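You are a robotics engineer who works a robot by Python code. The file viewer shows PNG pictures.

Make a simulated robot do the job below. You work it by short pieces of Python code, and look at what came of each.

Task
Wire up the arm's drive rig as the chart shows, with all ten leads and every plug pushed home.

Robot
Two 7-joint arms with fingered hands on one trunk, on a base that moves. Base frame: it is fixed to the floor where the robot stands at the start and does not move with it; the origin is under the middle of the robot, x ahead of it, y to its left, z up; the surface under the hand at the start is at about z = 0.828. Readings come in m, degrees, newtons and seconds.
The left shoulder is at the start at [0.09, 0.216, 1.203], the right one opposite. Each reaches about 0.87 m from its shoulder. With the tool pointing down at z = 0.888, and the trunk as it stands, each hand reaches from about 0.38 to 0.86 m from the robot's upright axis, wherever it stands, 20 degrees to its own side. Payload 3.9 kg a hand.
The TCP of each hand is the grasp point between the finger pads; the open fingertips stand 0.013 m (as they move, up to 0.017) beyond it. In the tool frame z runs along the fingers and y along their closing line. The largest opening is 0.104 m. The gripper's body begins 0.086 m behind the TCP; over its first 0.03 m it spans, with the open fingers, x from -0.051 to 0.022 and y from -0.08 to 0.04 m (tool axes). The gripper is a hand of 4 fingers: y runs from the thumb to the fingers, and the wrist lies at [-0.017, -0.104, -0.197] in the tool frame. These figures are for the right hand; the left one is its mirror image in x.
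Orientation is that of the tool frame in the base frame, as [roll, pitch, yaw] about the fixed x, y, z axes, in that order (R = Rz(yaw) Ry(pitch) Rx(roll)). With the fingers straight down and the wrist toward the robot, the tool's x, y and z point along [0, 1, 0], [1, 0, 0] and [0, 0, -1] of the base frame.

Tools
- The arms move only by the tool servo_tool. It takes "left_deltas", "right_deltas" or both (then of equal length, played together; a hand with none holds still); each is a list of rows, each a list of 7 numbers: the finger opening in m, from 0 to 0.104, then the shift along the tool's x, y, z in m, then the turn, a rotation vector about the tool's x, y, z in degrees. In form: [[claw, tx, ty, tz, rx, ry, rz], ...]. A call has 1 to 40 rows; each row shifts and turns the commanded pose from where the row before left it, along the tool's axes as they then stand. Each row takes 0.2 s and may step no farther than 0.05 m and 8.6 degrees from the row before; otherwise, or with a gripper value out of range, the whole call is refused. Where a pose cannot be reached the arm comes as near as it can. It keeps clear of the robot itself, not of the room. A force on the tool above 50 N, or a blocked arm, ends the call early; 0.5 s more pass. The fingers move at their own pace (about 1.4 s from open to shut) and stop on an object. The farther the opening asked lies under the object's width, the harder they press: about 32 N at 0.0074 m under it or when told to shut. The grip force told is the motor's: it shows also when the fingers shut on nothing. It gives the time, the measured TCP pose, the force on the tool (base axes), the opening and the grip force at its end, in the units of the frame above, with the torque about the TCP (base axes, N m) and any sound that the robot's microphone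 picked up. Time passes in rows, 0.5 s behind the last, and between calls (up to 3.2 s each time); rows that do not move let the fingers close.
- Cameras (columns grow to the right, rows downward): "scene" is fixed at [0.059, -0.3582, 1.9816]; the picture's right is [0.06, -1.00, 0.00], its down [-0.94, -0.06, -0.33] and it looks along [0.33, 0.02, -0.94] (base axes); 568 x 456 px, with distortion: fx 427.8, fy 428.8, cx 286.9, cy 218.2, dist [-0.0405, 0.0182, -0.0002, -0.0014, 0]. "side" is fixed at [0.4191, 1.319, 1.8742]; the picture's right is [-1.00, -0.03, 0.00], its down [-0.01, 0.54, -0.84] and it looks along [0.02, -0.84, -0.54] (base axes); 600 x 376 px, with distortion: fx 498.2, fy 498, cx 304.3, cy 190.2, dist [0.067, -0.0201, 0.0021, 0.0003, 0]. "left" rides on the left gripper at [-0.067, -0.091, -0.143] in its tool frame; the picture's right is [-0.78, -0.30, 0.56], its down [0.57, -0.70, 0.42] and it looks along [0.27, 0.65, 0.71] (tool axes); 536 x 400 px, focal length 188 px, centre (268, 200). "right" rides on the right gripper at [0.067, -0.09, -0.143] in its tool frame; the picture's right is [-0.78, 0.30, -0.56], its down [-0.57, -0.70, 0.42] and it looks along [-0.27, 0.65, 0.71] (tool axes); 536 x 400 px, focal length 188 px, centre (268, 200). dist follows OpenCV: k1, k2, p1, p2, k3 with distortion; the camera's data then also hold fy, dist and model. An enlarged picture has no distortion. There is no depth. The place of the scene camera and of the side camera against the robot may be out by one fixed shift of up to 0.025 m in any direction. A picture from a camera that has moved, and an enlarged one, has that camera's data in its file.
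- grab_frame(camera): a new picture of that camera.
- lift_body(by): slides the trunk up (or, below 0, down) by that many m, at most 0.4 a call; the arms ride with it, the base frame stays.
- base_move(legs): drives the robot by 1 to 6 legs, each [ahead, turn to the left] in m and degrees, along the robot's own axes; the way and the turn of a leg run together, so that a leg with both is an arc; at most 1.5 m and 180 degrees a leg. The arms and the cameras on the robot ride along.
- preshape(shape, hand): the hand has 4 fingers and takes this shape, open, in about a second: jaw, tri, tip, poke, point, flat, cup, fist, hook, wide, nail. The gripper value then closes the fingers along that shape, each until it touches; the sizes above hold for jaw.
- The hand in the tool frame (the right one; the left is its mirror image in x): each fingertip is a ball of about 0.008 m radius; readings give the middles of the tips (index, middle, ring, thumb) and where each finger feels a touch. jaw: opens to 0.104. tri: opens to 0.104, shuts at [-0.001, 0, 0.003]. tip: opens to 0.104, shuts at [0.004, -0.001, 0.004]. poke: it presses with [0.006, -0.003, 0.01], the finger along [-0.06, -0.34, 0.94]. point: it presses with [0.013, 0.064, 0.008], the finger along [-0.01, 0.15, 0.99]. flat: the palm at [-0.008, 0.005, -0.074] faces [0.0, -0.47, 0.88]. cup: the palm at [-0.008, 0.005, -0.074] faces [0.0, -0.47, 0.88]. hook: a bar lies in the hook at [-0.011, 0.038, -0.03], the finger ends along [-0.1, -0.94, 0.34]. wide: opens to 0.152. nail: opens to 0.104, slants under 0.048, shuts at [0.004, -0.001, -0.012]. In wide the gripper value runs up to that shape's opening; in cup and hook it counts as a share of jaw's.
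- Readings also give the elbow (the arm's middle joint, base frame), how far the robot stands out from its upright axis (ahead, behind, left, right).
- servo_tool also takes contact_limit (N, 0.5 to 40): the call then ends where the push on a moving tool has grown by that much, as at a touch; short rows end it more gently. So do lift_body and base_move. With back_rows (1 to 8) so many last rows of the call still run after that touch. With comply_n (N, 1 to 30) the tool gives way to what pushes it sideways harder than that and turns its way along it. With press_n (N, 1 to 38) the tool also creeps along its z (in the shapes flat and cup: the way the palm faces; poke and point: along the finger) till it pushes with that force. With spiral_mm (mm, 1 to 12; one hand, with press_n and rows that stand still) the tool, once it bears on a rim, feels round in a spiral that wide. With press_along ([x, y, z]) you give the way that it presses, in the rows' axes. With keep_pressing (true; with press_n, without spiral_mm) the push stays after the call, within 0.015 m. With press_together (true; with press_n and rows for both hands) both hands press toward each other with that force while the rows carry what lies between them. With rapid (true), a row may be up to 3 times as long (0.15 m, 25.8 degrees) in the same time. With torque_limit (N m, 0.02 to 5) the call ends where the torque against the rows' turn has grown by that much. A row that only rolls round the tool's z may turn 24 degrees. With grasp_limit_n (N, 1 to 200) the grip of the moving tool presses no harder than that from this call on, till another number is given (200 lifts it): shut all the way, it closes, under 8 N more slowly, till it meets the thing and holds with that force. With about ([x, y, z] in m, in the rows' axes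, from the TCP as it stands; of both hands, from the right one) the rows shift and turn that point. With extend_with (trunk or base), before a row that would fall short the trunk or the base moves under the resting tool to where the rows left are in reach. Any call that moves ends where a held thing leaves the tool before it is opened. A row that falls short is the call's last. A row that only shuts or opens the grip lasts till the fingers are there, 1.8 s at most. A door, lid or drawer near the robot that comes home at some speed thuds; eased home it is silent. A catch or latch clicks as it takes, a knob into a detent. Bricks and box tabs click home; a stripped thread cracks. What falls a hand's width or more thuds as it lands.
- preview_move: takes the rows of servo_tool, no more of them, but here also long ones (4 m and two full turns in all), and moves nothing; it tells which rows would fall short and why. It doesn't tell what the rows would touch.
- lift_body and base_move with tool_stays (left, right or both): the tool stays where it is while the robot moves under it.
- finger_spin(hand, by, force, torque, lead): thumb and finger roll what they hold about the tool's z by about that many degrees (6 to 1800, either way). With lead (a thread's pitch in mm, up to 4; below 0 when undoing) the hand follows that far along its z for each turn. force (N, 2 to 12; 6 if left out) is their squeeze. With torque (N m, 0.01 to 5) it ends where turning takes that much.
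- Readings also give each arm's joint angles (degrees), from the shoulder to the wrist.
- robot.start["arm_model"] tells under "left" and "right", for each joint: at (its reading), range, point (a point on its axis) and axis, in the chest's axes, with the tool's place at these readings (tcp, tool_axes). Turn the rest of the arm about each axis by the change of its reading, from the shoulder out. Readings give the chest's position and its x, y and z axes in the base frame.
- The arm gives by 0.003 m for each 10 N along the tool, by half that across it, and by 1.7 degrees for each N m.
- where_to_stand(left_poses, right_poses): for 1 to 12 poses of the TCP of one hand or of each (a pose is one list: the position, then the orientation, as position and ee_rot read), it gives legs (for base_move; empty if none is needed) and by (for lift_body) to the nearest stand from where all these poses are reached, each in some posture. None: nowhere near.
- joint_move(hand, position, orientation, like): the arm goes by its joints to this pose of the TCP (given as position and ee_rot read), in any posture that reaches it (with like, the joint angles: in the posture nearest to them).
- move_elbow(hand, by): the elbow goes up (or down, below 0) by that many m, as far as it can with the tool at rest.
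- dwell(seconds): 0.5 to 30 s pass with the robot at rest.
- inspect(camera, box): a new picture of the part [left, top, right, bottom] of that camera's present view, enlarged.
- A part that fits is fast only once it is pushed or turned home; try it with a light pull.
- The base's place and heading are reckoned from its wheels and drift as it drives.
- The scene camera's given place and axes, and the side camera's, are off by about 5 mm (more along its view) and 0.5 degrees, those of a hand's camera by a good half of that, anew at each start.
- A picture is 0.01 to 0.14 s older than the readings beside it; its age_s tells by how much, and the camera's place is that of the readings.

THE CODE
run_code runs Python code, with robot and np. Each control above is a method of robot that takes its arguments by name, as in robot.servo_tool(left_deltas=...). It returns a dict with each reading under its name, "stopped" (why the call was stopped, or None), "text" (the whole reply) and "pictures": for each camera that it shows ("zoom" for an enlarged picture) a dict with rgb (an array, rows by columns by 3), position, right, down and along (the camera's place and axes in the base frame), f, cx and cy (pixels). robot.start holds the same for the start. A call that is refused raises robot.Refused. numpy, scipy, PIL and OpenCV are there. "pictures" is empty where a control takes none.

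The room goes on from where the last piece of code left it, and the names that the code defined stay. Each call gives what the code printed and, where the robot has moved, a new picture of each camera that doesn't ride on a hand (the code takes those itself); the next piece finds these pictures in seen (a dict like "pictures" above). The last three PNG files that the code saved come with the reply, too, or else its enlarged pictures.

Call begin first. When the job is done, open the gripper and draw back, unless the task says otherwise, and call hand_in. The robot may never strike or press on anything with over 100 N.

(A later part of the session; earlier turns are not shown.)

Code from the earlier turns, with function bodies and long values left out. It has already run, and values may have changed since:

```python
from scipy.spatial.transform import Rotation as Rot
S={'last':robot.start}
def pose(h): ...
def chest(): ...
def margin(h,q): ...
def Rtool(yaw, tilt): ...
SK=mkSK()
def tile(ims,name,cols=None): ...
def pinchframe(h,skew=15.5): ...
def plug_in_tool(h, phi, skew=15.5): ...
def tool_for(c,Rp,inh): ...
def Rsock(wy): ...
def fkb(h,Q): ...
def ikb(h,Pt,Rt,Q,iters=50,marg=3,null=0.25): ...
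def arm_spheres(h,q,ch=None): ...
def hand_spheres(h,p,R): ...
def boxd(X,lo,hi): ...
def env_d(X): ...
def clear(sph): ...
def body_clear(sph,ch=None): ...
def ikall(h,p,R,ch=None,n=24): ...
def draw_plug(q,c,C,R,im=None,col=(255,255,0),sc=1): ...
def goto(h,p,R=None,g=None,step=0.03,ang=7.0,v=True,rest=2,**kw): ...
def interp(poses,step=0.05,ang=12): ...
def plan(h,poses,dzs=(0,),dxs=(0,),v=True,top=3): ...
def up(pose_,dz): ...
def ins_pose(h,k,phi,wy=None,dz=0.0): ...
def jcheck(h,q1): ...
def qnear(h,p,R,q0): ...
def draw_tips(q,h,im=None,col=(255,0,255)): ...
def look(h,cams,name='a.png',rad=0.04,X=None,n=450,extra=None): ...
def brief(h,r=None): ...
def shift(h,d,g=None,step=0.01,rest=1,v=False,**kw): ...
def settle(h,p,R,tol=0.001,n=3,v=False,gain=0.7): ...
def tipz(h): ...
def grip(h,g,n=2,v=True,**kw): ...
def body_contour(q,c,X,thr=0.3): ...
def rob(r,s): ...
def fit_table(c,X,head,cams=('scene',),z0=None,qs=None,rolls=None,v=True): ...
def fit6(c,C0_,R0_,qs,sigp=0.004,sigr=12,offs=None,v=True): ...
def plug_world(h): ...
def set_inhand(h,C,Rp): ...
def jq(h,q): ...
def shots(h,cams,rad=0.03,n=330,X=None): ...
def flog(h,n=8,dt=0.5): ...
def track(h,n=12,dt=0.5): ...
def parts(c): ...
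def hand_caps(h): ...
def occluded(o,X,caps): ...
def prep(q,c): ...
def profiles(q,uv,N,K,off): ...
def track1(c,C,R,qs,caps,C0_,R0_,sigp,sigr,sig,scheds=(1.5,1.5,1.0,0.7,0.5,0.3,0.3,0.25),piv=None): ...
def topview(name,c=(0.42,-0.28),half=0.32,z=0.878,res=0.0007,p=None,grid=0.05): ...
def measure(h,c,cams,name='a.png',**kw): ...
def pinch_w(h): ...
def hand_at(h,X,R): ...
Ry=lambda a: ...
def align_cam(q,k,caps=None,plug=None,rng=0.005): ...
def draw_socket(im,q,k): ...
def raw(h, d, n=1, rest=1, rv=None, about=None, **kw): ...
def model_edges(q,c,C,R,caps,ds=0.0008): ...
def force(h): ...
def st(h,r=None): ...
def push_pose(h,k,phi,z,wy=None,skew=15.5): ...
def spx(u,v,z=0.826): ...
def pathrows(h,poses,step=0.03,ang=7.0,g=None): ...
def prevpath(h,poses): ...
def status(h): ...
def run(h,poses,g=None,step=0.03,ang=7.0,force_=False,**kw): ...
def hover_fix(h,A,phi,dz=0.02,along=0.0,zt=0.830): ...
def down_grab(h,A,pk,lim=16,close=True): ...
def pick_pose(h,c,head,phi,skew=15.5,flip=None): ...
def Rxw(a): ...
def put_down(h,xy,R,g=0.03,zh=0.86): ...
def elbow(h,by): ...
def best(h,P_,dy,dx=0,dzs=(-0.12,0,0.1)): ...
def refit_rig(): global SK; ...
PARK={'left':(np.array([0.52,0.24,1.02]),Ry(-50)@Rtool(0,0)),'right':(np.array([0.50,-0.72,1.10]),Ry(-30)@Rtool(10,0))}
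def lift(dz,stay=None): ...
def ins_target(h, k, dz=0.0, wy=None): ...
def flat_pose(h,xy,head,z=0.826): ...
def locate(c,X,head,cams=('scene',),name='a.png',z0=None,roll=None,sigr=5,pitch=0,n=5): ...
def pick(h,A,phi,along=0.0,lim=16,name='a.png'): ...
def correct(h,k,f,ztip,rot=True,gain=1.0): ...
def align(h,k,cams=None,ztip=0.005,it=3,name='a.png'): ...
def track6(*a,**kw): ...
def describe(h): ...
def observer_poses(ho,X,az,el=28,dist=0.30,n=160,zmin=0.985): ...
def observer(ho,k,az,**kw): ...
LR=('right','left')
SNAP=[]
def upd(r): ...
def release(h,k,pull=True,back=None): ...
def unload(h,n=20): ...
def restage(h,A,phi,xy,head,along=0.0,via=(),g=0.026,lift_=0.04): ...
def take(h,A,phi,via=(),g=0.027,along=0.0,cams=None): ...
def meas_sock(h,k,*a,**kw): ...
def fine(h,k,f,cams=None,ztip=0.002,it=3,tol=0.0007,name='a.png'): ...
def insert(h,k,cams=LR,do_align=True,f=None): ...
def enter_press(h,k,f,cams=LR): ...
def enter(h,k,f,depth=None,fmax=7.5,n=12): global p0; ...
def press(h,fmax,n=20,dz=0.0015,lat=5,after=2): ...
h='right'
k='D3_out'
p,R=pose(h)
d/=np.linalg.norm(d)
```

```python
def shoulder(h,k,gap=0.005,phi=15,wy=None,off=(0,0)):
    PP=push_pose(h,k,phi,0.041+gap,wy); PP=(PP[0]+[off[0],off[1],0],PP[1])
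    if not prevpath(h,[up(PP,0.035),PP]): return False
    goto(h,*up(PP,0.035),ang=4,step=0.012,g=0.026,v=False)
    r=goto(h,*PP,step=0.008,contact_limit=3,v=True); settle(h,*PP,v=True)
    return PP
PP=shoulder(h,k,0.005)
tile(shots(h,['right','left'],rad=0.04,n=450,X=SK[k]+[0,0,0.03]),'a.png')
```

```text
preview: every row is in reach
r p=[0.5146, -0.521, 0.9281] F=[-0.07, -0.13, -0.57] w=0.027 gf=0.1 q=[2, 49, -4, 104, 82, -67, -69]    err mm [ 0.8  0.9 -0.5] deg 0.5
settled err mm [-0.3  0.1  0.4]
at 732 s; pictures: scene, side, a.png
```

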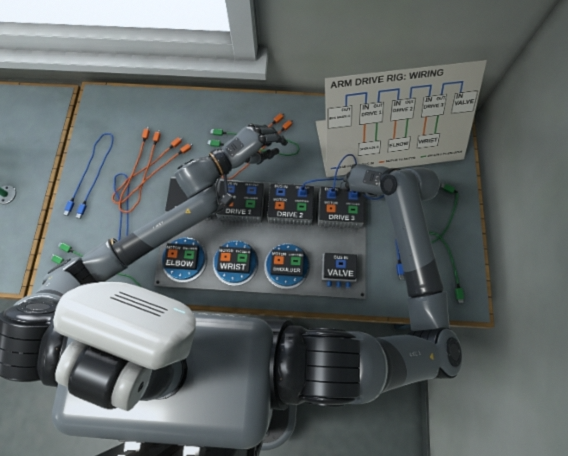

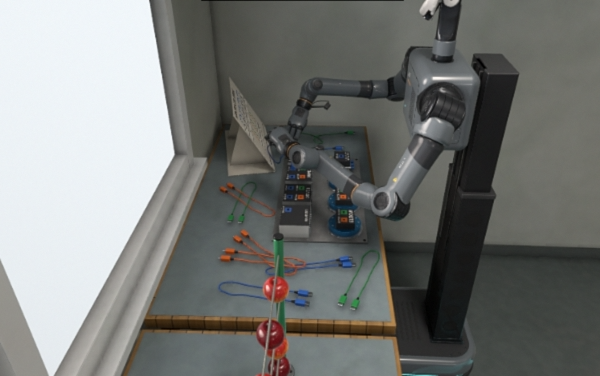

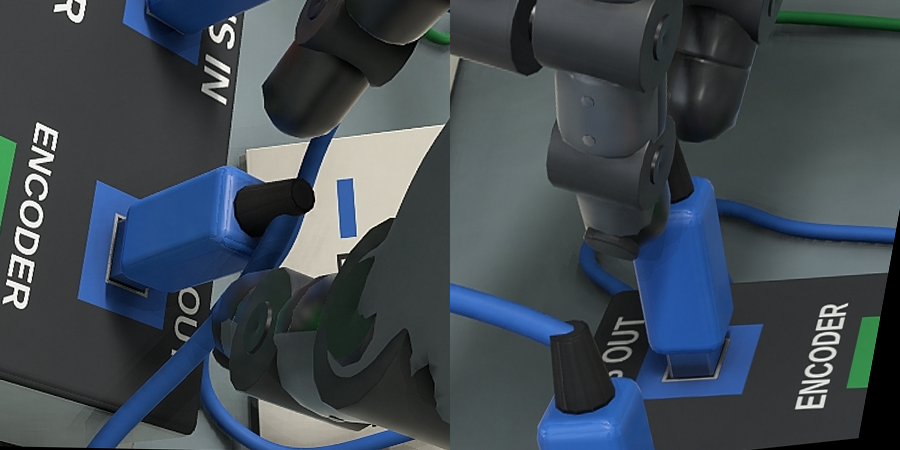

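```python
raw(h,[0,0,-0.002],1,1); grip(h,0.0,n=3,grasp_limit_n=5)
sn=press(h,24); print(sn,SNAP)
tile(shots(h,['right','left'],rad=0.04,n=450,X=SK[k]+[0,0,0.02]),'a.png')
```

```text
r p=[0.5147, -0.5211, 0.9286] F=[0.14, -0.13, 0.86] w=0.0 gf=5.0 q=[1, 49, -4, 105, 82, -66, -69]   [' [[0.0059, 0.0051, 0.005], -, -, [0.0022, -0.0019, 0.0052]]']
   SOUND 742.1 ['heard: snap']
press -1.2:4(0,0) -2.5:6(0,-0) -2.8:8(-0,0) -3.0:9(-0,1) -3.4:11(0,1) -3.5:12(-0,0) -3.6:14(0,-0) -4.0:15(0,-0) -7.7:14(-0,0) -8.0:14(0,0) -7.9:17(1,0)
True [529.1, 742.1]
at 744 s; pictures: scene, side, a.png
```

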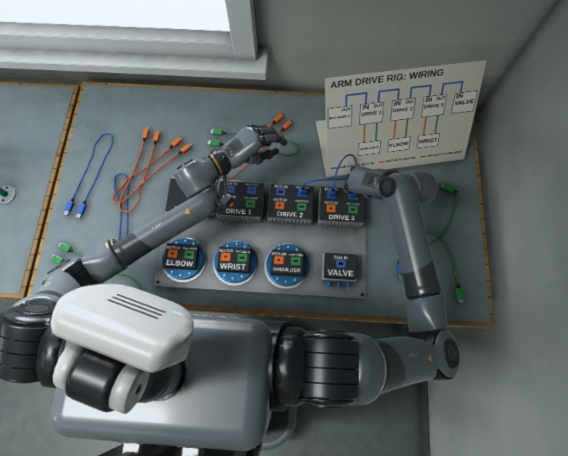

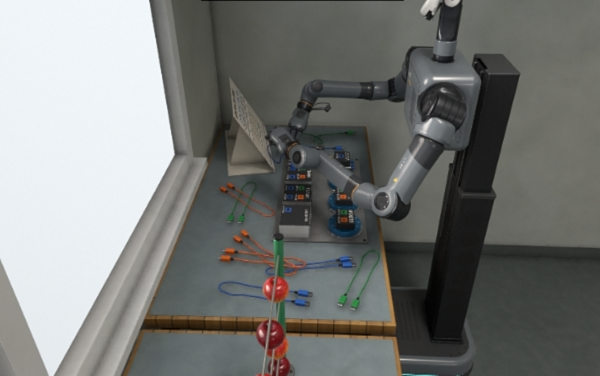

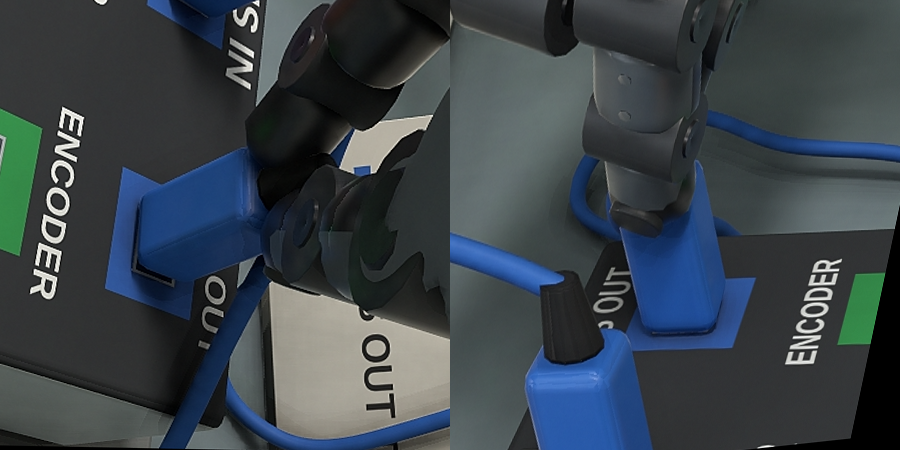

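```python
release(h,k,pull=False)
run('right',[PARK['right']])
run('left',[(np.array([0.52,0,1.08]),PARK['left'][1]),PARK['left']])
topview('b.png',c=(0.45,-0.55),half=0.38,res=0.0008,z=0.825)
topview('c.png',c=(0.52,-0.05),half=0.38,res=0.0008,z=0.825)
```

```text
done: ['D2_out', 'D3_in', 'D3_out']
preview: every row is in reach
r p=[0.4998, -0.7195, 1.0994] F=[0.1, -0.1, 0.32] w=0.0291 gf=0.0 q=[-15, 42, 33, 116, 68, -52, -22]    err mm [-0.2  0.5 -0.6] deg 0.4
   margin 27 clear 0.148 fore-rwall elbow [0.0105, -0.6246, 1.1006]
preview: every row is in reach
l p=[0.5191, 0.2425, 1.0213] F=[0.03, 0.45, -0.27] w=0.0192 gf=0.2 q=[-26, 32, 7, 108, -17, 3, 51]    err mm [-0.9  2.5  1.3] deg 0.6
   margin 36 clear 0.183 palm-pole elbow [-0.0377, 0.1843, 1.0779]
at 764 s; pictures: scene, side, b.png, c.png
```

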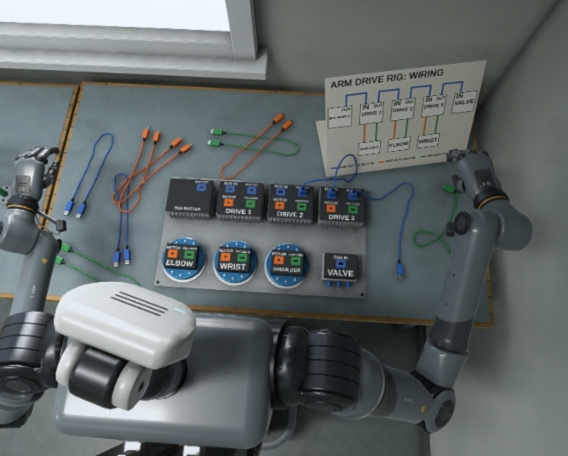

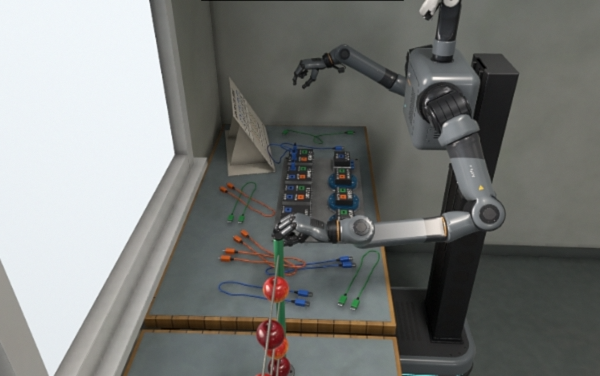

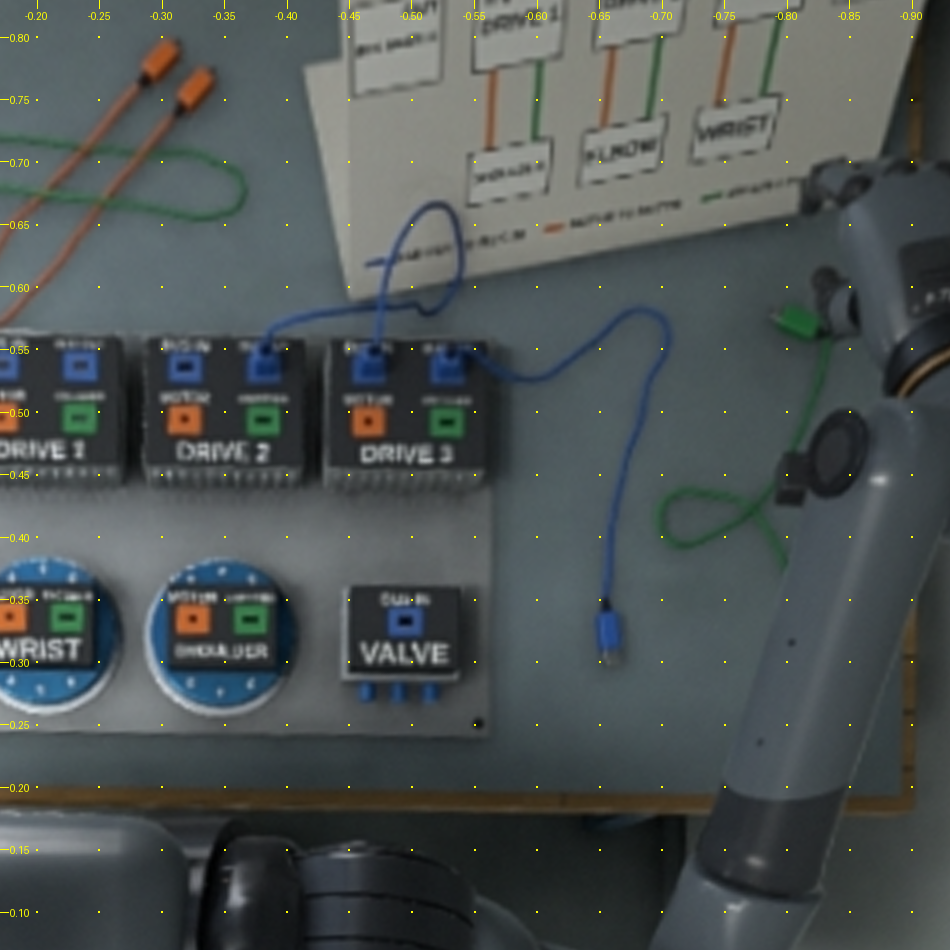

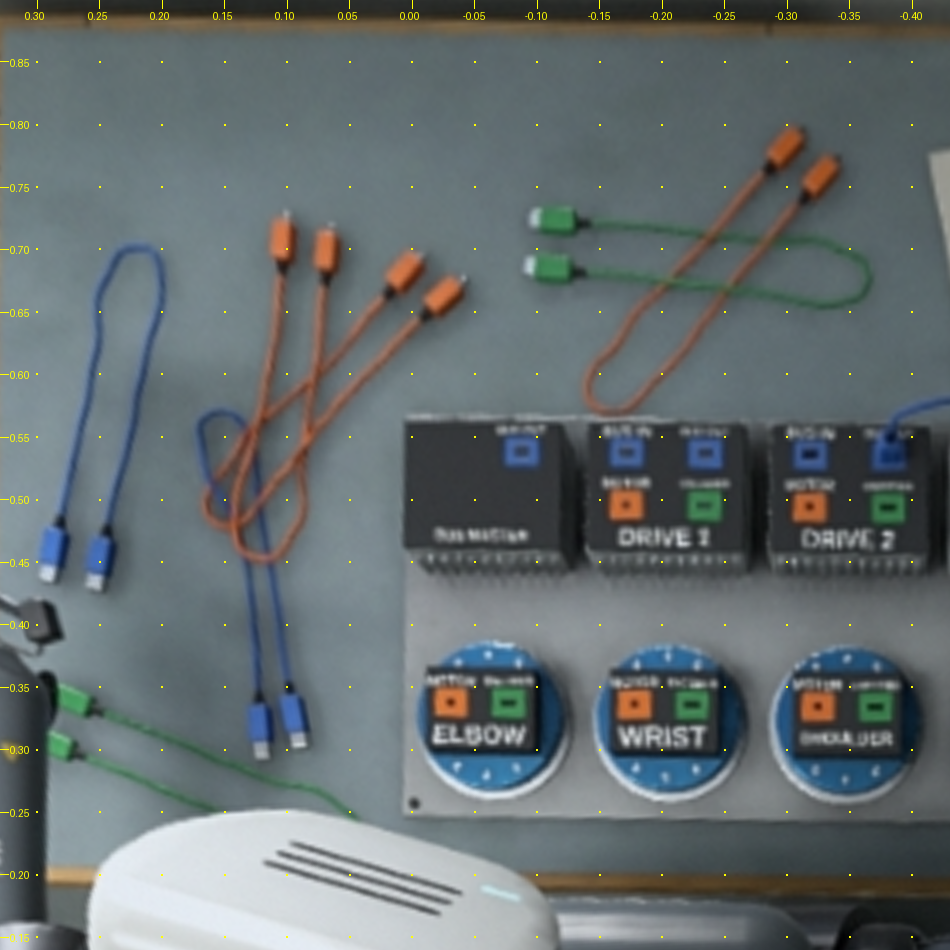

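```python
A=locate('b',(0.325,-0.657),183,cams=('scene','side','right'))
print(pose('right'))
for phi in (46,85,-85):
    pk=pick_pose(h,[*A['c'][:2],0.830],A['head'],phi)
    print(phi,np.round(pk[0],3),np.round(pk[1][:,1],2),np.round(pk[1][:,2],2)); prevpath(h,[up(pk,0.08),pk]); plan(h,[pk],top=2)
for hd in (100,115,130,145):
    pk=pick_pose(h,[0.36,-0.66,0.830],hd,46); print(hd); plan(h,[pk,up(pk,0.1),ins_pose(h,'V_in',46,dz=0.05),ins_pose(h,'V_in',46)],top=2)
```

```text
roll 0 score 160;  roll 90 score 156; -> b [ 0.3237 -0.6576  0.8252] head -173.9 pitch -0.2 bank -2.2 roll 0 ['scene', 'side'] off [ 0.1 -0.1  0.2  0.5]
(array([ 0.5003, -0.7211,  1.1015]), array([[-0.1558,  0.8555,  0.4938],
       [ 0.9839,  0.1786,  0.0012],
       [-0.0872,  0.486 , -0.8696]]))
46 [ 0.329 -0.658  0.83 ] [ 0.1   0.98 -0.17] [-0.69 -0.05 -0.72]
preview: every row is in reach
Traceback (most recent call last):
  File "code116", line 5, in <module>
    print(phi,np.round(pk[0],3),np.round(pk[1][:,1],2),np.round(pk[1][:,2],2)); prevpath(h,[up(pk,0.08),pk]); plan(h,[pk],top=2)
                                                                                                              ~~~~^^^^^^^^^^^^^^
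  File "code25", line 31, in plan
    for c in cands[:top]: print('  dz',c['dz'],'dx',c['dx'],'margin %.0f'%c['m'],'q0',np.round(c['q0']).astype(int),'q1',np.round(c['q1']).astype(int),'clear %.3f %s body %.3f'%(c['cl'][0],c['cl'][1],c['bc']))
                                                                                                                                  ~^^^^^^
KeyError: 'q1'
at 764 s; pictures: scene, side, a.png
```

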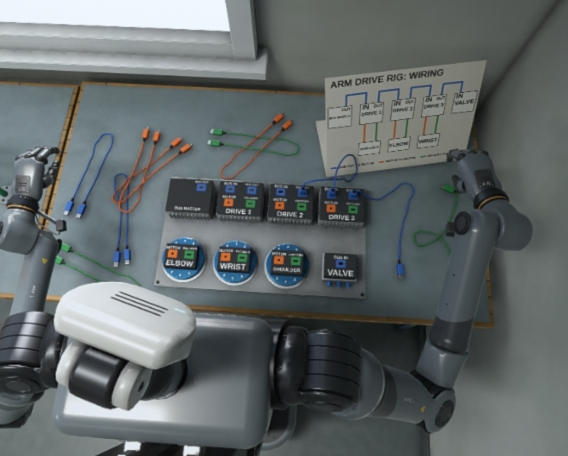

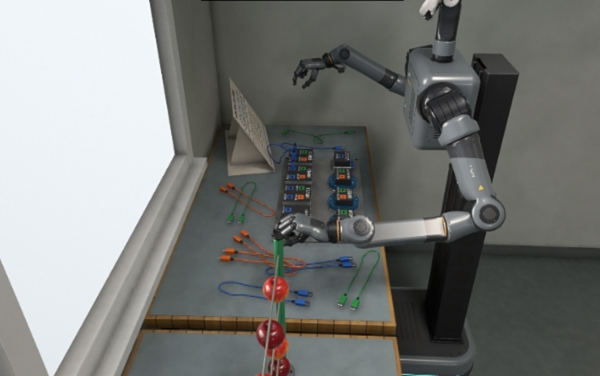

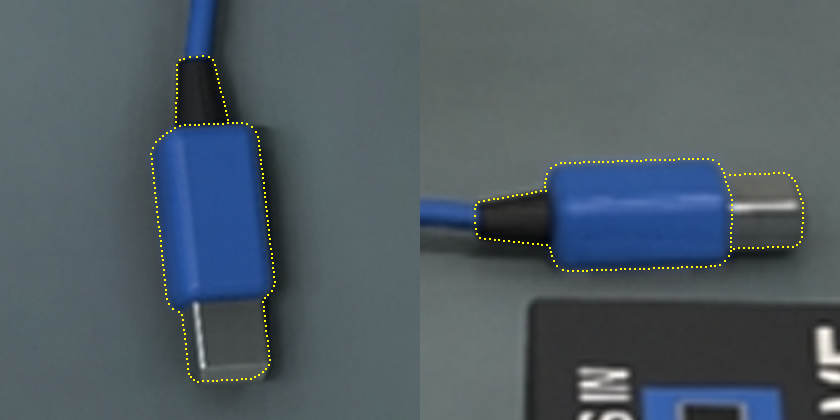

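```python
for phi in (46,85,-85):
    pk=pick_pose(h,[*A['c'][:2],0.830],A['head'],phi)
    print(phi,np.round(pk[0],3),np.round(pk[1][:,1],2),np.round(pk[1][:,2],2)); prevpath(h,[up(pk,0.08),pk]); plan(h,[up(pk,0.08),pk],top=2)
for hd in (100,115,130,145,186):
    pk=pick_pose(h,[0.33,-0.66,0.830],hd,46); print(hd); plan(h,[pk,up(pk,0.1),ins_pose(h,'V_in',46,dz=0.05),ins_pose(h,'V_in',46)],top=2)
print(S['last']['right_joint angles'],chest()[0])
```

```text
46 [ 0.329 -0.658  0.83 ] [ 0.1   0.98 -0.17] [-0.69 -0.05 -0.72]
preview: every row is in reach
  dz 0 dx 0 margin 20 q0 [ 40  76 -80  55 -49  95  87] q1 [ 38  61 -84  35 -48  94  79] clear 0.035 palm-table body 0.241
  dz 0 dx 0 margin 18 q0 [ 32  76 -56  74 122 -97 -70] q1 [ 32  62 -59  57 116 -95 -77] clear 0.035 palm-table body 0.247
85 [ 0.328 -0.658  0.833] [ 0.16  0.99 -0.  ] [-0.09  0.01 -1.  ]
preview: every row is in reach
  dz 0 dx 0 margin 52 q0 [ -7  95 -38  85 -36  63  61] q1 [  0  82 -44  73 -44  63  59] clear 0.074 palm-table body 0.291
  dz 0 dx 0 margin 45 q0 [ 30 102 -84  89 -23  58  53] q1 [ 26  90 -85  78 -22  55  48] clear 0.074 palm-table body 0.292
-85 [ 0.32  -0.657  0.834] [-0.16 -0.99  0.04] [-0.08 -0.03 -1.  ]
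preview: every row is in reach
  dz 0 dx 0 margin 29 q0 [  53   96  -89  115 -123   83  -39] q1 [  48   85  -92  104 -128   78  -34] clear 0.069 wrist-motors body 0.233
  dz 0 dx 0 margin 16 q0 [-10  -5  13 115 -43 -99  71] q1 [-13  -5  12 104 -41 -89  81] clear 0.069 wrist-motors body 0.021
100
  dz 0 dx 0 margin 17 q0 [-22  46  11  64 -70  67 139] q1 [-46  15  15 113 -83  59  35] clear 0.035 palm-table body 0.067
  dz 0 dx 0 margin -1 q0 [ -6  86 -59  78  12  43 103] q1 [ -7 104 -65 136  76  35 -78] clear 0.035 palm-table body 0.208
115
  dz 0 dx 0 margin 19 q0 [-10  41  20  54 -88  85 130] q1 [-45  12  17 113 -86  62  35] clear 0.035 palm-table body 0.053
  dz 0 dx 0 margin 14 q0 [-13  59 -12  56 -53  70 125] q1 [-48  23  10 113 -76  51  33] clear 0.035 palm-table body 0.104
130
  dz 0 dx 0 margin 16 q0 [ -2  53  -5  45 -72  86 118] q1 [-48  19  12 113 -79  55  34] clear 0.035 palm-table body 0.087
  dz 0 dx 0 margin -1 q0 [ 14  76 -70  54 -14  69 104] q1 [  7 104 -81 137  77  36 -78] clear 0.035 palm-table body 0.213
145
  dz 0 dx 0 margin 10 q0 [ 12  62 -42  38 -50  86 104] q1 [-51  38   2 114 -60  38  26] clear 0.035 palm-table body 0.162
  dz 0 dx 0 margin -1 q0 [ 23  70 -77  44 -22  79  98] q1 [ 17 104 -91 137  77  37 -79] clear 0.035 palm-table body 0.219
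186
  dz 0 dx 0 margin 9 q0 [ 29  54 -49  28 -78 103  81] q1 [-51  42   0 114 -56  36  23] clear 0.035 palm-table body 0.162
  dz 0 dx 0 margin -1 q0 [ 41  59 -94  32 -41  94  77] q1 [  38  104 -114  137   77   39  -79] clear 0.035 palm-table body 0.214
[-15.4, 42.3, 33.3, 116.8, 68.4, -52.7, -22.8] [-0.0048 -0.1967  1.301 ]
at 764 s; pictures: scene, side
```

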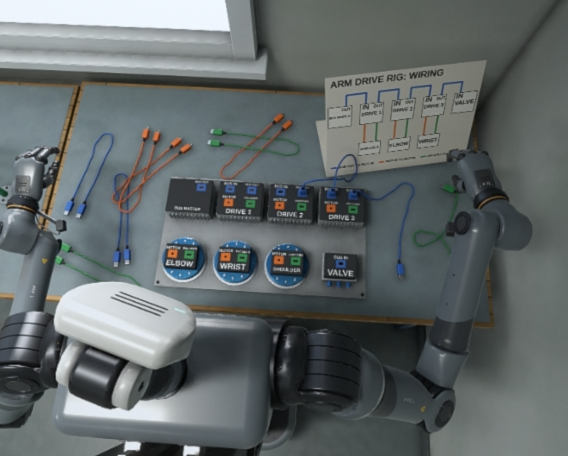

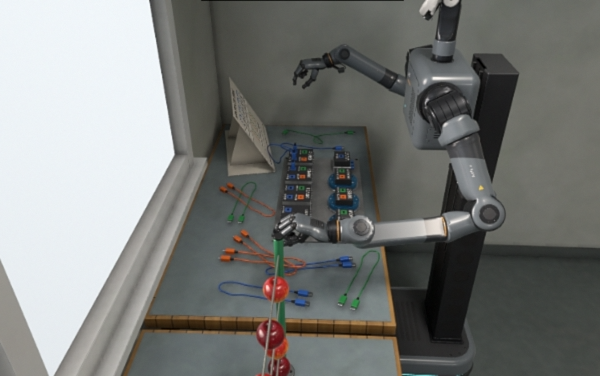

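```python
print([ (np.round(j['range'])) for j in robot.start['arm_model']['right']['joints']] if 'joints' in robot.start['arm_model']['right'] else robot.start['arm_model']['right'].keys())
I=ins_pose(h,'V_in',46)
print(I[0],hand_spheres(h,*I))
for dz in (-0.1,0,0.1,0.2):
    print('dz',dz); plan(h,[up(I,0.05),I],dzs=(dz,),top=3)
for dx in (-0.1,):
    print('dx',dx); plan(h,[up(I,0.05),I],dxs=(dx,),top=3)
prevpath(h,[up(I,0.1),I])
```

```text
dict_keys(['at', 'range', 'point', 'axis', 'slides', 'tcp', 'tool_axes'])
[ 0.3194 -0.4898  0.8984] [(array([ 0.2146, -0.5587,  0.9975]), 0.04, 'wrist'), (array([ 0.1552, -0.5596,  0.933 ]), 0.022, 'cam'), (array([ 0.2446, -0.5136,  0.979 ]), 0.035, 'palm'), (array([ 0.2663, -0.4749,  0.9733]), 0.03, 'palm')]
dz -0.1
  dz -0.1 dx 0 margin 10 q0 [-51  23  28 134 -80  62  59] q1 [-49  18  23 128 -84  63  51] clear 0.065 palm-motors body 0.083
  dz -0.1 dx 0 margin 6 q0 [  -6  141  -53  137 -112  -49  144] q1 [ -11  126  -50  131 -114  -44  138] clear 0.065 palm-motors body 0.154
dz 0
  dz 0 dx 0 margin 19 q0 [ -13  113  -49  125 -120  -38  136] q1 [ -11  101  -52  117 -127  -34  136] clear 0.065 palm-motors body 0.162
  dz 0 dx 0 margin 18 q0 [-48  14  19 121 -85  63  43] q1 [-46  12  16 113 -85  61  35] clear 0.065 palm-motors body 0.055
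  dz 0 dx 0 margin 6 q0 [156 106 130 138  74  39 -75] q1 [155 119 129 129  66  33 -74] clear 0.065 palm-motors body 0.162
dz 0.1
  dz 0.1 dx 0 margin 36 q0 [  21   93  -91  108 -122  -41  129] q1 [  20   83  -92   97 -122  -43  128] clear 0.065 palm-motors body 0.212
  dz 0.1 dx 0 margin 23 q0 [-43  11  14 104 -84  60  28] q1 [-39  10  12  94 -82  59  19] clear 0.065 palm-motors body 0.050
  dz 0.1 dx 0 margin 20 q0 [-46  56 -18 111 -18  24 -10] q1 [-40  51 -23 102 -18  27 -14] clear 0.065 palm-motors body 0.212
dz 0.2
  dz 0.2 dx 0 margin 42 q0 [  25   73 -101   85 -118  -49  128] q1 [  23   63 -101   72 -119  -52  130] clear 0.065 palm-motors body 0.244
  dz 0.2 dx 0 margin 42 q0 [-20  66 -52 102  39  28 -57] q1 [-13  59 -59  89  37  33 -56] clear 0.065 palm-motors body 0.240
  dz 0.2 dx 0 margin 38 q0 [ 15  76 -95 106  74  43 -78] q1 [ 12  67 -94  93  69  45 -73] clear 0.065 palm-motors body 0.248
dx -0.1
  dz 0 dx -0.1 margin 33 q0 [-30  26  13 111 -87  54  55] q1 [-29  23  10 104 -86  53  46] clear 0.065 palm-motors body 0.121
  dz 0 dx -0.1 margin 23 q0 [-36  75 -14 121  -7  13   2] q1 [-29  68 -23 113  -9  15  -2] clear 0.065 palm-motors body 0.228
  dz 0 dx -0.1 margin 21 q0 [  50  103  -99  116 -129  -27  151] q1 [  46   94 -100  108 -123  -31  143] clear 0.065 palm-motors body 0.237
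preview: every row is in reach
at 764 s; pictures: scene, side
```

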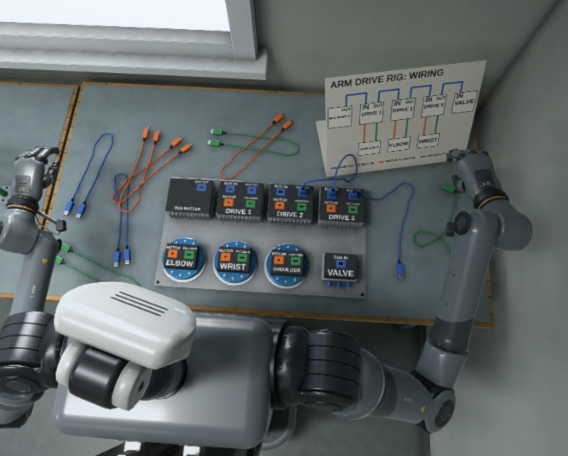

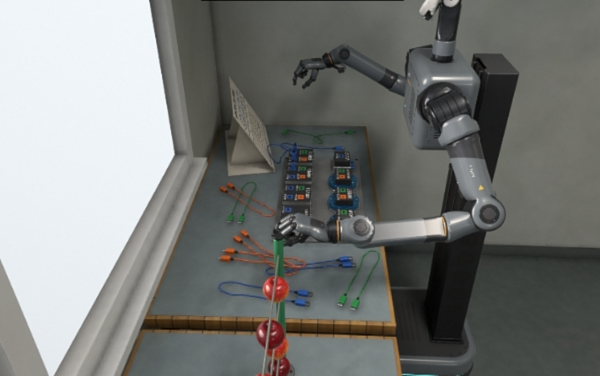

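```python
ok=restage(h,A,85,(0.35,-0.635),105,via=[(np.array([0.40,-0.70,1.0]),Rtool(40,0))])
print(ok); status(h)
A=locate('b',(0.35,-0.635),105,cams=('scene','side','right'))
```

```text
preview: every row is in reach
preview: every row is in reach
r p=[0.3279, -0.6573, 0.9148] F=[-0.7, -0.21, -0.52] w=0.0249 gf=0.0 q=[-18, 56, 15, 102, 95, -93, -81]    err mm [-0.2  0.5  1.5] deg 0.3
   margin 22 clear 0.131 palm-motors elbow [0.0104, -0.6614, 1.1502]
hand camera sees plug shifted by [0.8 1.2 0. ] score 71
settled err mm [-0.6 -0.7  0.2]
   margin 26 clear 0.089 palm-motors elbow [0.0206, -0.652, 1.1306]
r p=[0.3285, -0.6564, 0.8336] F=[-0.1, 0.0, 1.1] w=0.0263 gf=0.1 q=[-13, 51, 6, 91, 89, -87, -89] STOP stopped in row 13 (right hand): the force on the tool changed by as much as was asked; the  [' [[0.0033, 0.0209, 0.0133], -, -, -]'] err mm [-0.1  0.6  6.3] deg 0.3
tips [0.8307 0.8308] xy err [-0.1  0.6  0.3]
r p=[0.3286, -0.6563, 0.8334] F=[-0.35, 0.16, 2.13] w=0.0266 gf=0.1 q=[-13, 51, 6, 91, 89, -87, -89]   [' [[0.0039, 0.0212, 0.0132], -, -, -]']
r p=[0.3303, -0.6558, 0.8331] F=[0.02, 1.12, 3.0] w=0.0117 gf=15.5 q=[-13, 51, 6, 91, 89, -87, -89]   [' [[0.0054, 0.0122, 0.0094], -, -, [0.0004, -0.0079, 0.0031]]']
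[[0.0085, 0.0131, 0.0051], [-0.0108, -0.0034, -0.0458], [-0.0299, -0.007, -0.0537], [0.0002, -0.0147, 0.0028]]
r p=[0.33, -0.6565, 0.8612] F=[0.0, 0.5, -0.1] w=0.0111 gf=16.1 q=[-15, 53, 9, 95, 91, -89, -86]   [' [[0.0063, 0.0073, 0.0043], -, -, [-0.0002, -0.007, 0.0027]]'] err mm [-0.3 -0.7 -1.9] deg 0.3
[0.0081, 0.0116, 0.0046] [-0.0022, -0.0123, 0.0019]
preview: every row is in reach
r p=[0.3513, -0.6386, 0.8696] F=[0.1, 0.09, -0.05] w=0.011 gf=15.9 q=[-33, 29, 15, 121, 45, -56, -7]   [' [[0.0068, 0.0075, 0.0042], -, -, [0.0005, -0.0081, 0.0014]]'] err mm [0.8 0.7 1.3] deg 0.4
   margin 23 clear 0.108 palm-drives elbow [-0.0827, -0.5543, 1.0863]
preview: every row is in reach
r p=[0.3506, -0.639, 0.8321] F=[0.1, 0.0, 0.0] w=0.0115 gf=16.5 q=[-32, 27, 12, 116, 43, -52, -9] STOP stopped in row 12 (right hand): the force on the tool changed by as much as was asked; the  [' [[0.0078, 0.0068, 0.0046], -, -, [0.0011, -0.0085, 0.0033]]'] err mm [ 0.1  0.3 12.1] deg 0.3
True
   margin 12 clear 0.171 palm-drives elbow [-0.0892, -0.5746, 1.1037]
  roll 0 score 265;  roll 90 score 233; -> b [ 0.3402 -0.63    0.8251] head 143.8 pitch -1.0 bank -1.9 roll 0 ['scene', 'side', 'right'] off [ 0.2  0.2 -0.   0.6  0.  -1.9]
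at 790 s; pictures: scene, side, a.png
```

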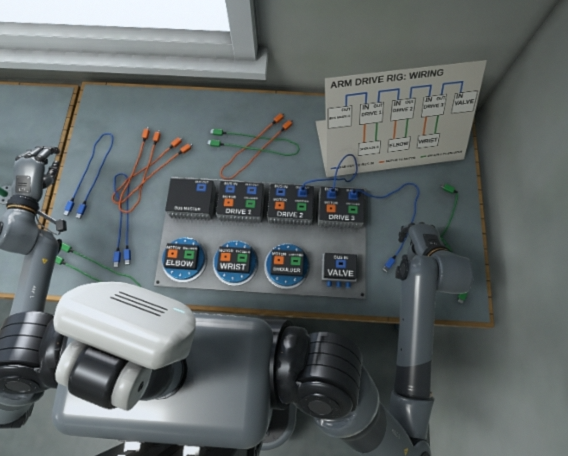

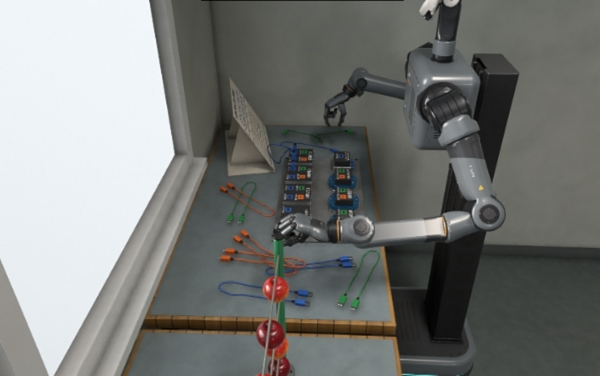

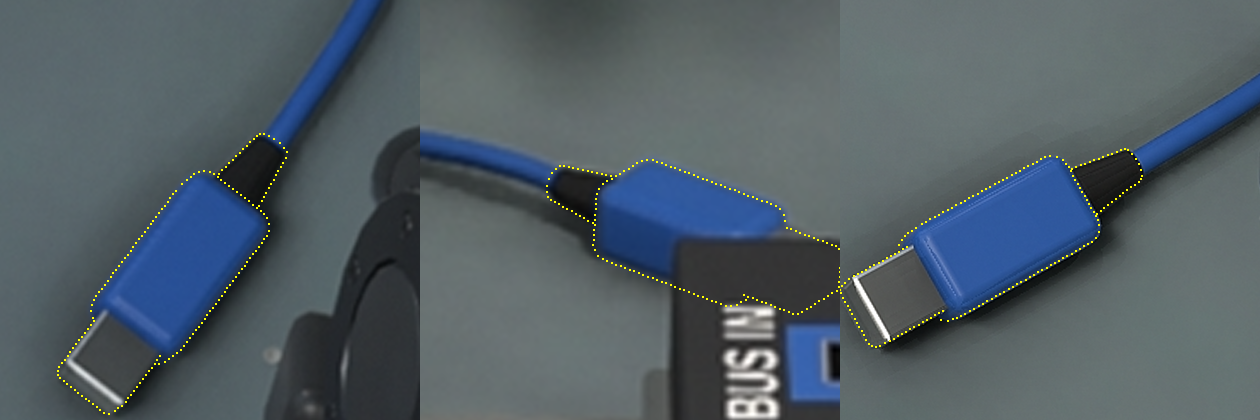

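```python
pk=pick_pose(h,[*A['c'][:2],0.830],A['head'],46)
prevpath(h,[up(pk,0.08),pk])
for dz in (0,-0.05):
    plan(h,[up(pk,0.08),pk],dzs=(dz,),top=4)
print(robot.start['arm_model']['right']['range'])
print(S['last']['right_joint angles'])
q,e=qnear(h,*pk,S['last']['right_joint angles']); print(np.round(q),e,margin(h,q))
topview('b.png',c=(0.42,-0.65),half=0.25,res=0.0006,z=0.825)
```

```text
preview: every row is in reach
  dz 0 dx 0 margin 42 q0 [ 24  87 -75  68 -22  72 107] q1 [ 24  73 -78  52 -22  73 101] clear 0.035 palm-table body 0.269
  dz 0 dx 0 margin 36 q0 [  6  79 -43  64 -39  78 115] q1 [ 13  66 -50  48 -42  79 108] clear 0.035 palm-table body 0.261
  dz 0 dx 0 margin 31 q0 [  5  81 -29  81 133 -77 -45] q1 [  9  67 -30  66 123 -79 -50] clear 0.035 palm-table body 0.265
  dz -0.05 dx 0 margin 43 q0 [ 36  95 -88  77 -17  72 107] q1 [ 32  83 -88  64 -16  71 102] clear 0.035 palm-table body 0.284
  dz -0.05 dx 0 margin 39 q0 [ 13  91 -56  74 -27  76 114] q1 [ 16  79 -61  61 -30  75 109] clear 0.035 palm-table body 0.283
  dz -0.05 dx 0 margin 26 q0 [ -9  71   1  88 119 -89 -33] q1 [ -2  63  -8  77 112 -87 -40] clear 0.035 palm-table body 0.265
  dz -0.05 dx 0 margin 4 q0 [ 85  28 140  90  82 104  55] q1 [ 73  26 143  79  91 102  58] clear 0.035 palm-table body 0.201
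[[-66.0, 170.0], [-23.0, 147.0], [-147.0, 147.0], [2.0, 144.0], [-164.0, 164.0], [-115.0, 115.0], [-172.0, 172.0]]
[-35.7, 33.4, 23.4, 132.2, 50.1, -65.7, -0.8]
[  2.  53.  -6.  68. 102. -90. -45.] 2.6110206576459664e-16 25.079225410731667
at 790 s; pictures: scene, side, b.png
```

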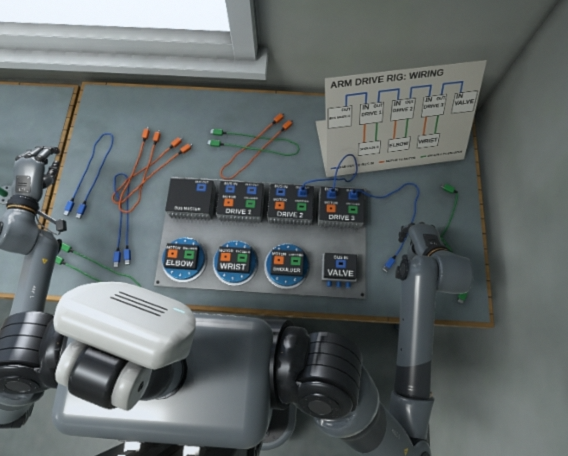

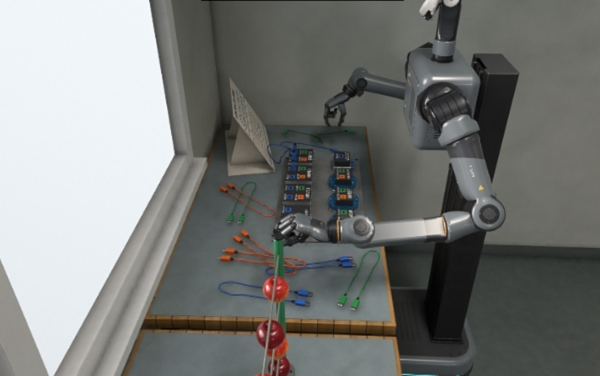

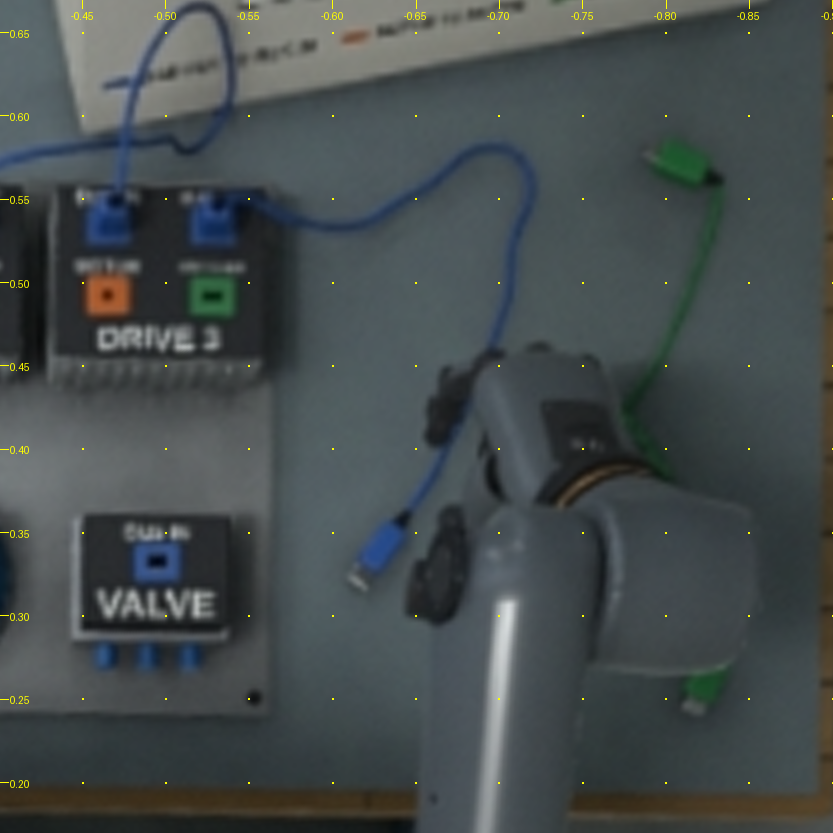

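```python
ok=take(h,A,47); print(ok)
if ok:
    I=ins_target(h,'V_in'); print(I[0],hand_spheres(h,*I)[1])
```

```text
preview: every row is in reach
preview: every row is in reach
r p=[0.3453, -0.6328, 0.911] F=[-0.08, 0.06, 0.49] w=0.0265 gf=0.1 q=[-5, 49, 12, 84, 96, -100, -33]    err mm [1.1 0.9 1. ] deg 0.3
   margin 15 clear 0.108 palm-drives elbow [0.0668, -0.6489, 1.1155]
hand camera sees plug shifted by [0.5 1.5 0. ] score 64
settled err mm [ 0.1  0.1 -0.6]
   margin 18 clear 0.056 palm-table elbow [0.0833, -0.6355, 1.1055]
r p=[0.3441, -0.6332, 0.8315] F=[-0.1, -0.6, 1.0] w=0.0281 gf=0.0 q=[0, 45, 5, 69, 90, -96, -44] STOP stopped in row 13 (right hand): the force on the tool changed by as much as was asked; the  [' [[0.0041, 0.021, 0.0128], -, -, -]'] err mm [-0.4 -0.6  7.5] deg 0.2
tips [0.8311 0.8323] xy err [-0.4 -0.6  1.5]
r p=[0.3443, -0.6331, 0.8313] F=[0.41, 0.24, 2.9] w=0.0279 gf=0.1 q=[0, 45, 5, 69, 90, -96, -44]   [' [[0.0042, 0.0214, 0.0129], -, -, -]']
r p=[0.3436, -0.6331, 0.8315] F=[-0.65, 0.29, 3.71] w=0.0081 gf=16.1 q=[0, 45, 5, 69, 90, -96, -44]   [' [[0.0056, 0.0052, 0.0045], -, -, [-0.0004, -0.0122, 0.0046]]']
[[0.0075, 0.01, 0.0047], [-0.011, -0.0031, -0.0533], [-0.0295, -0.0067, -0.0621], [-0.0003, -0.0149, 0.0031]]
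r p=[0.3451, -0.6342, 0.8591] F=[0.6, 0.1, -1.1] w=0.0065 gf=7.1 q=[-1, 46, 8, 75, 91, -97, -40]   [' [[0.0052, 0.0064, 0.004], -, -, [-0.0001, -0.0085, 0.0024]]'] err mm [ 1.5 -1.1 -2.4] deg 0.2
[0.0079, 0.0111, 0.0047] [-0.0031, -0.0149, 0.003]
phi 52.1 slew -10.7 pinch [ 0.1 -1.5  4.8] | axis [-0.899  0.429  0.086] width [-0.435 -0.898 -0.069] tip [ 0.3152 -0.6195  0.9156]
True
[ 0.3139 -0.4892  0.8981] (array([ 0.1437, -0.5529,  0.9016]), 0.022, 'cam')
at 806 s; pictures: scene, side, a.png
```

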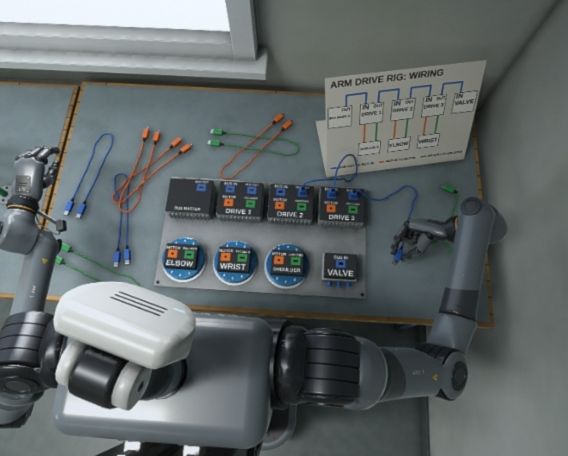

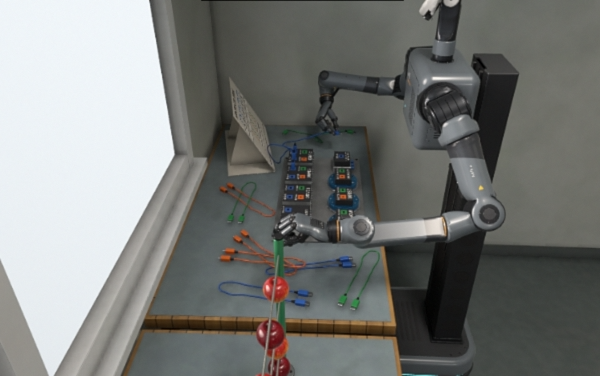

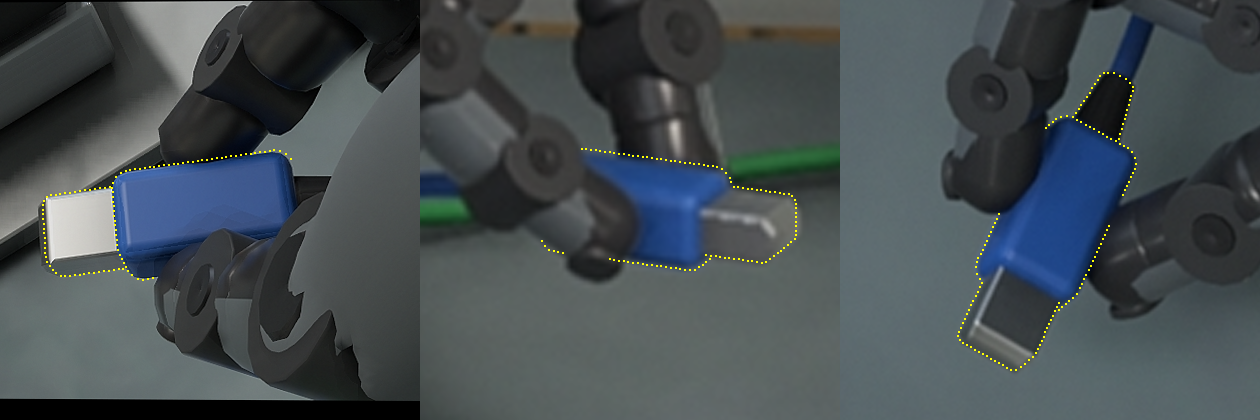

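```python
k='V_in'
shift(h,[0,0,0.04],step=0.015)
lift(0.15,'right')
I=ins_target(h,k,0.05)
p,R=pose(h); mid=((p+I[0])/2+[0.02,-0.02,0.02],R@Rot.from_rotvec(Rot.from_matrix(R.T@I[1]).as_rotvec()/2).as_matrix())
prevpath(h,[mid,I,ins_target(h,k,0.0)])
plan(h,[(p,R),mid,I,ins_target(h,k,0.0)],top=4); print(S['last']['right_joint angles'])
```

```text
chest z 1.4511 L [0.5182, 0.2417, 1.1704] R [0.3437, -0.6343, 0.9581] None
preview: every row is in reach
  dz 0 dx 0 margin 30 q0 [ 29  71 -89  50 -13  71  96] q1 [-28  51 -40  87  12  43 -37] clear 0.055 palm-motors body 0.215
  dz 0 dx 0 margin 27 q0 [  7  52 -17  40 -74  88 110] q1 [-34  13   5  74 -57  62   0] clear 0.055 palm-motors body 0.067
  dz 0 dx 0 margin 25 q0 [ 16  65 -59  45 -36  76 104] q1 [-34  31 -15  78 -28  50 -12] clear 0.055 palm-motors body 0.137
  dz 0 dx 0 margin 15 q0 [  8  62 -26  63 117 -79 -51] q1 [ -35   13   13   95  111  -61 -157] clear 0.055 palm-motors body 0.070
[2.9, 46.1, 0.9, 64.5, 91.7, -92.8, -47.4]
at 811 s; pictures: scene, side
```

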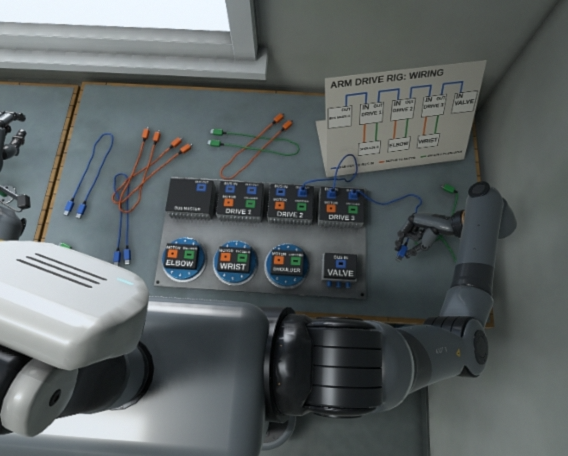

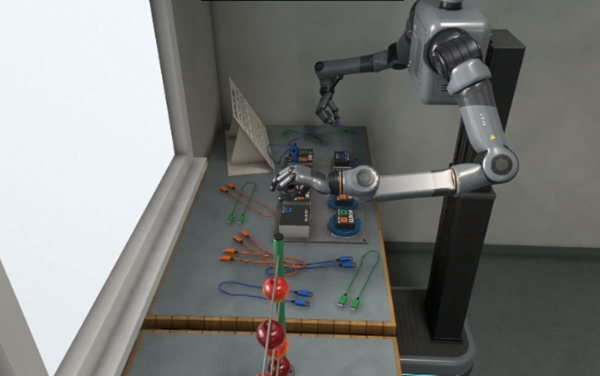

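```python
ok=run(h,[mid,I],step=0.015,ang=5)
if ok:
    print(observer('left',k,70))
    f=measure(h,'b',('right','left','scene'),'a.png',n=10,jr=6,sigr=10)
```

```text
preview: every row is in reach
r p=[0.3154, -0.4879, 0.9495] F=[-0.41, -0.26, -0.19] w=0.0061 gf=10.6 q=[-40, 12, 14, 107, 107, -59, -147]   [' [[0.0058, 0.0057, 0.0038], -, -, [-0.0003, -0.0091, 0.0035]]'] err mm [1.5 1.3 1.4] deg 0.4
   margin 24 clear 0.104 palm-motors elbow [-0.1211, -0.4716, 1.2212]
preview: every row is in reach
l p=[0.5034, -0.3931, 1.0234] F=[0.15, -0.39, -0.06] w=0.0192 gf=0.2 q=[27, 12, -60, 63, -41, 23, 30]    err mm [-4.  -2.   3.8] deg 0.5
   margin 35 clear 0.136 cam-drives elbow [0.2228, 0.0467, 1.2007]
True
phi 53.7 slew -8.4 pinch [-1.4 -1.1  4.3] | axis [-0.028  0.046 -0.999] width [-0.049 -0.998 -0.044] tip [ 0.3207 -0.4862  0.9151]
at 822 s; pictures: scene, side, a.png
```

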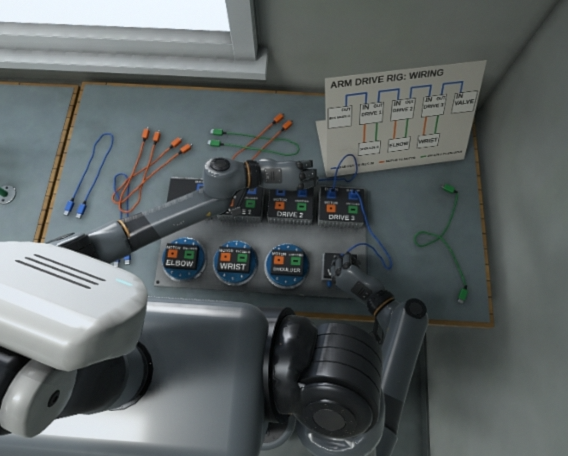

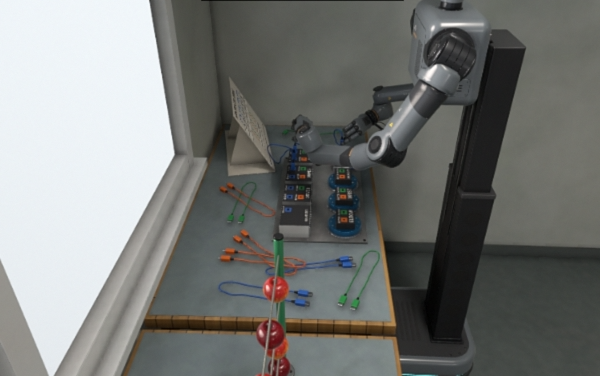

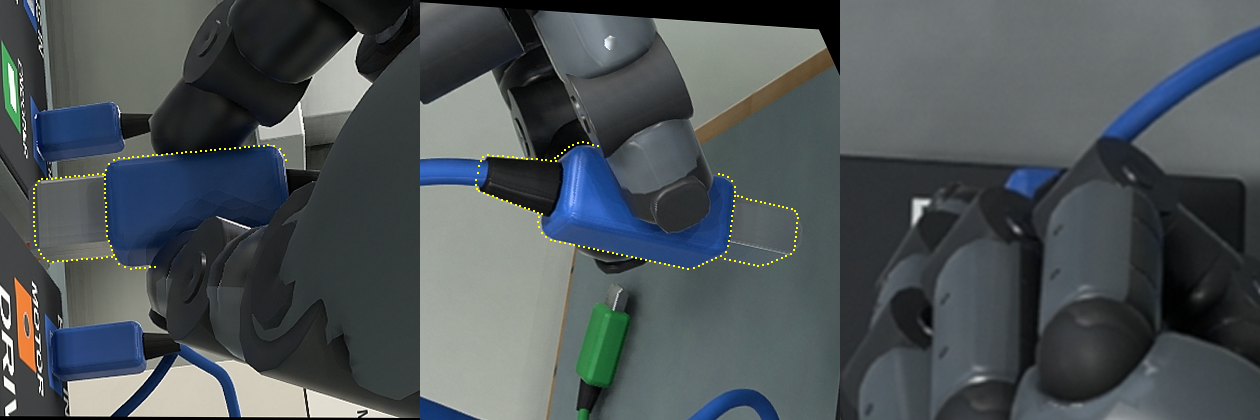

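```python
f=align(h,k,LR,it=3,name='a.png')
print(hand_spheres(h,*pose(h))[1]); status(h)
```

```text
phi 54.3 slew -6.1 pinch [-1.5 -3.1  2.2]  | tip [-3.2 -0.4 11. ] tilt [-0.3  2.3] yaw err 3.7 gap 23.0 sc 150 
phi 54.6 slew -6.4 pinch [-1.8 -1.1  1.2]  | tip [-0.4 -0.7  4.4] tilt [-0.4 -0.1] yaw err 1.1 gap 16.4 sc 161 
(array([ 0.1459, -0.5508,  0.9196]), 0.022, 'cam')
   margin 15 clear 0.073 palm-motors elbow [-0.1068, -0.4723, 1.2193]
at 825 s; pictures: scene, side, a.png
```

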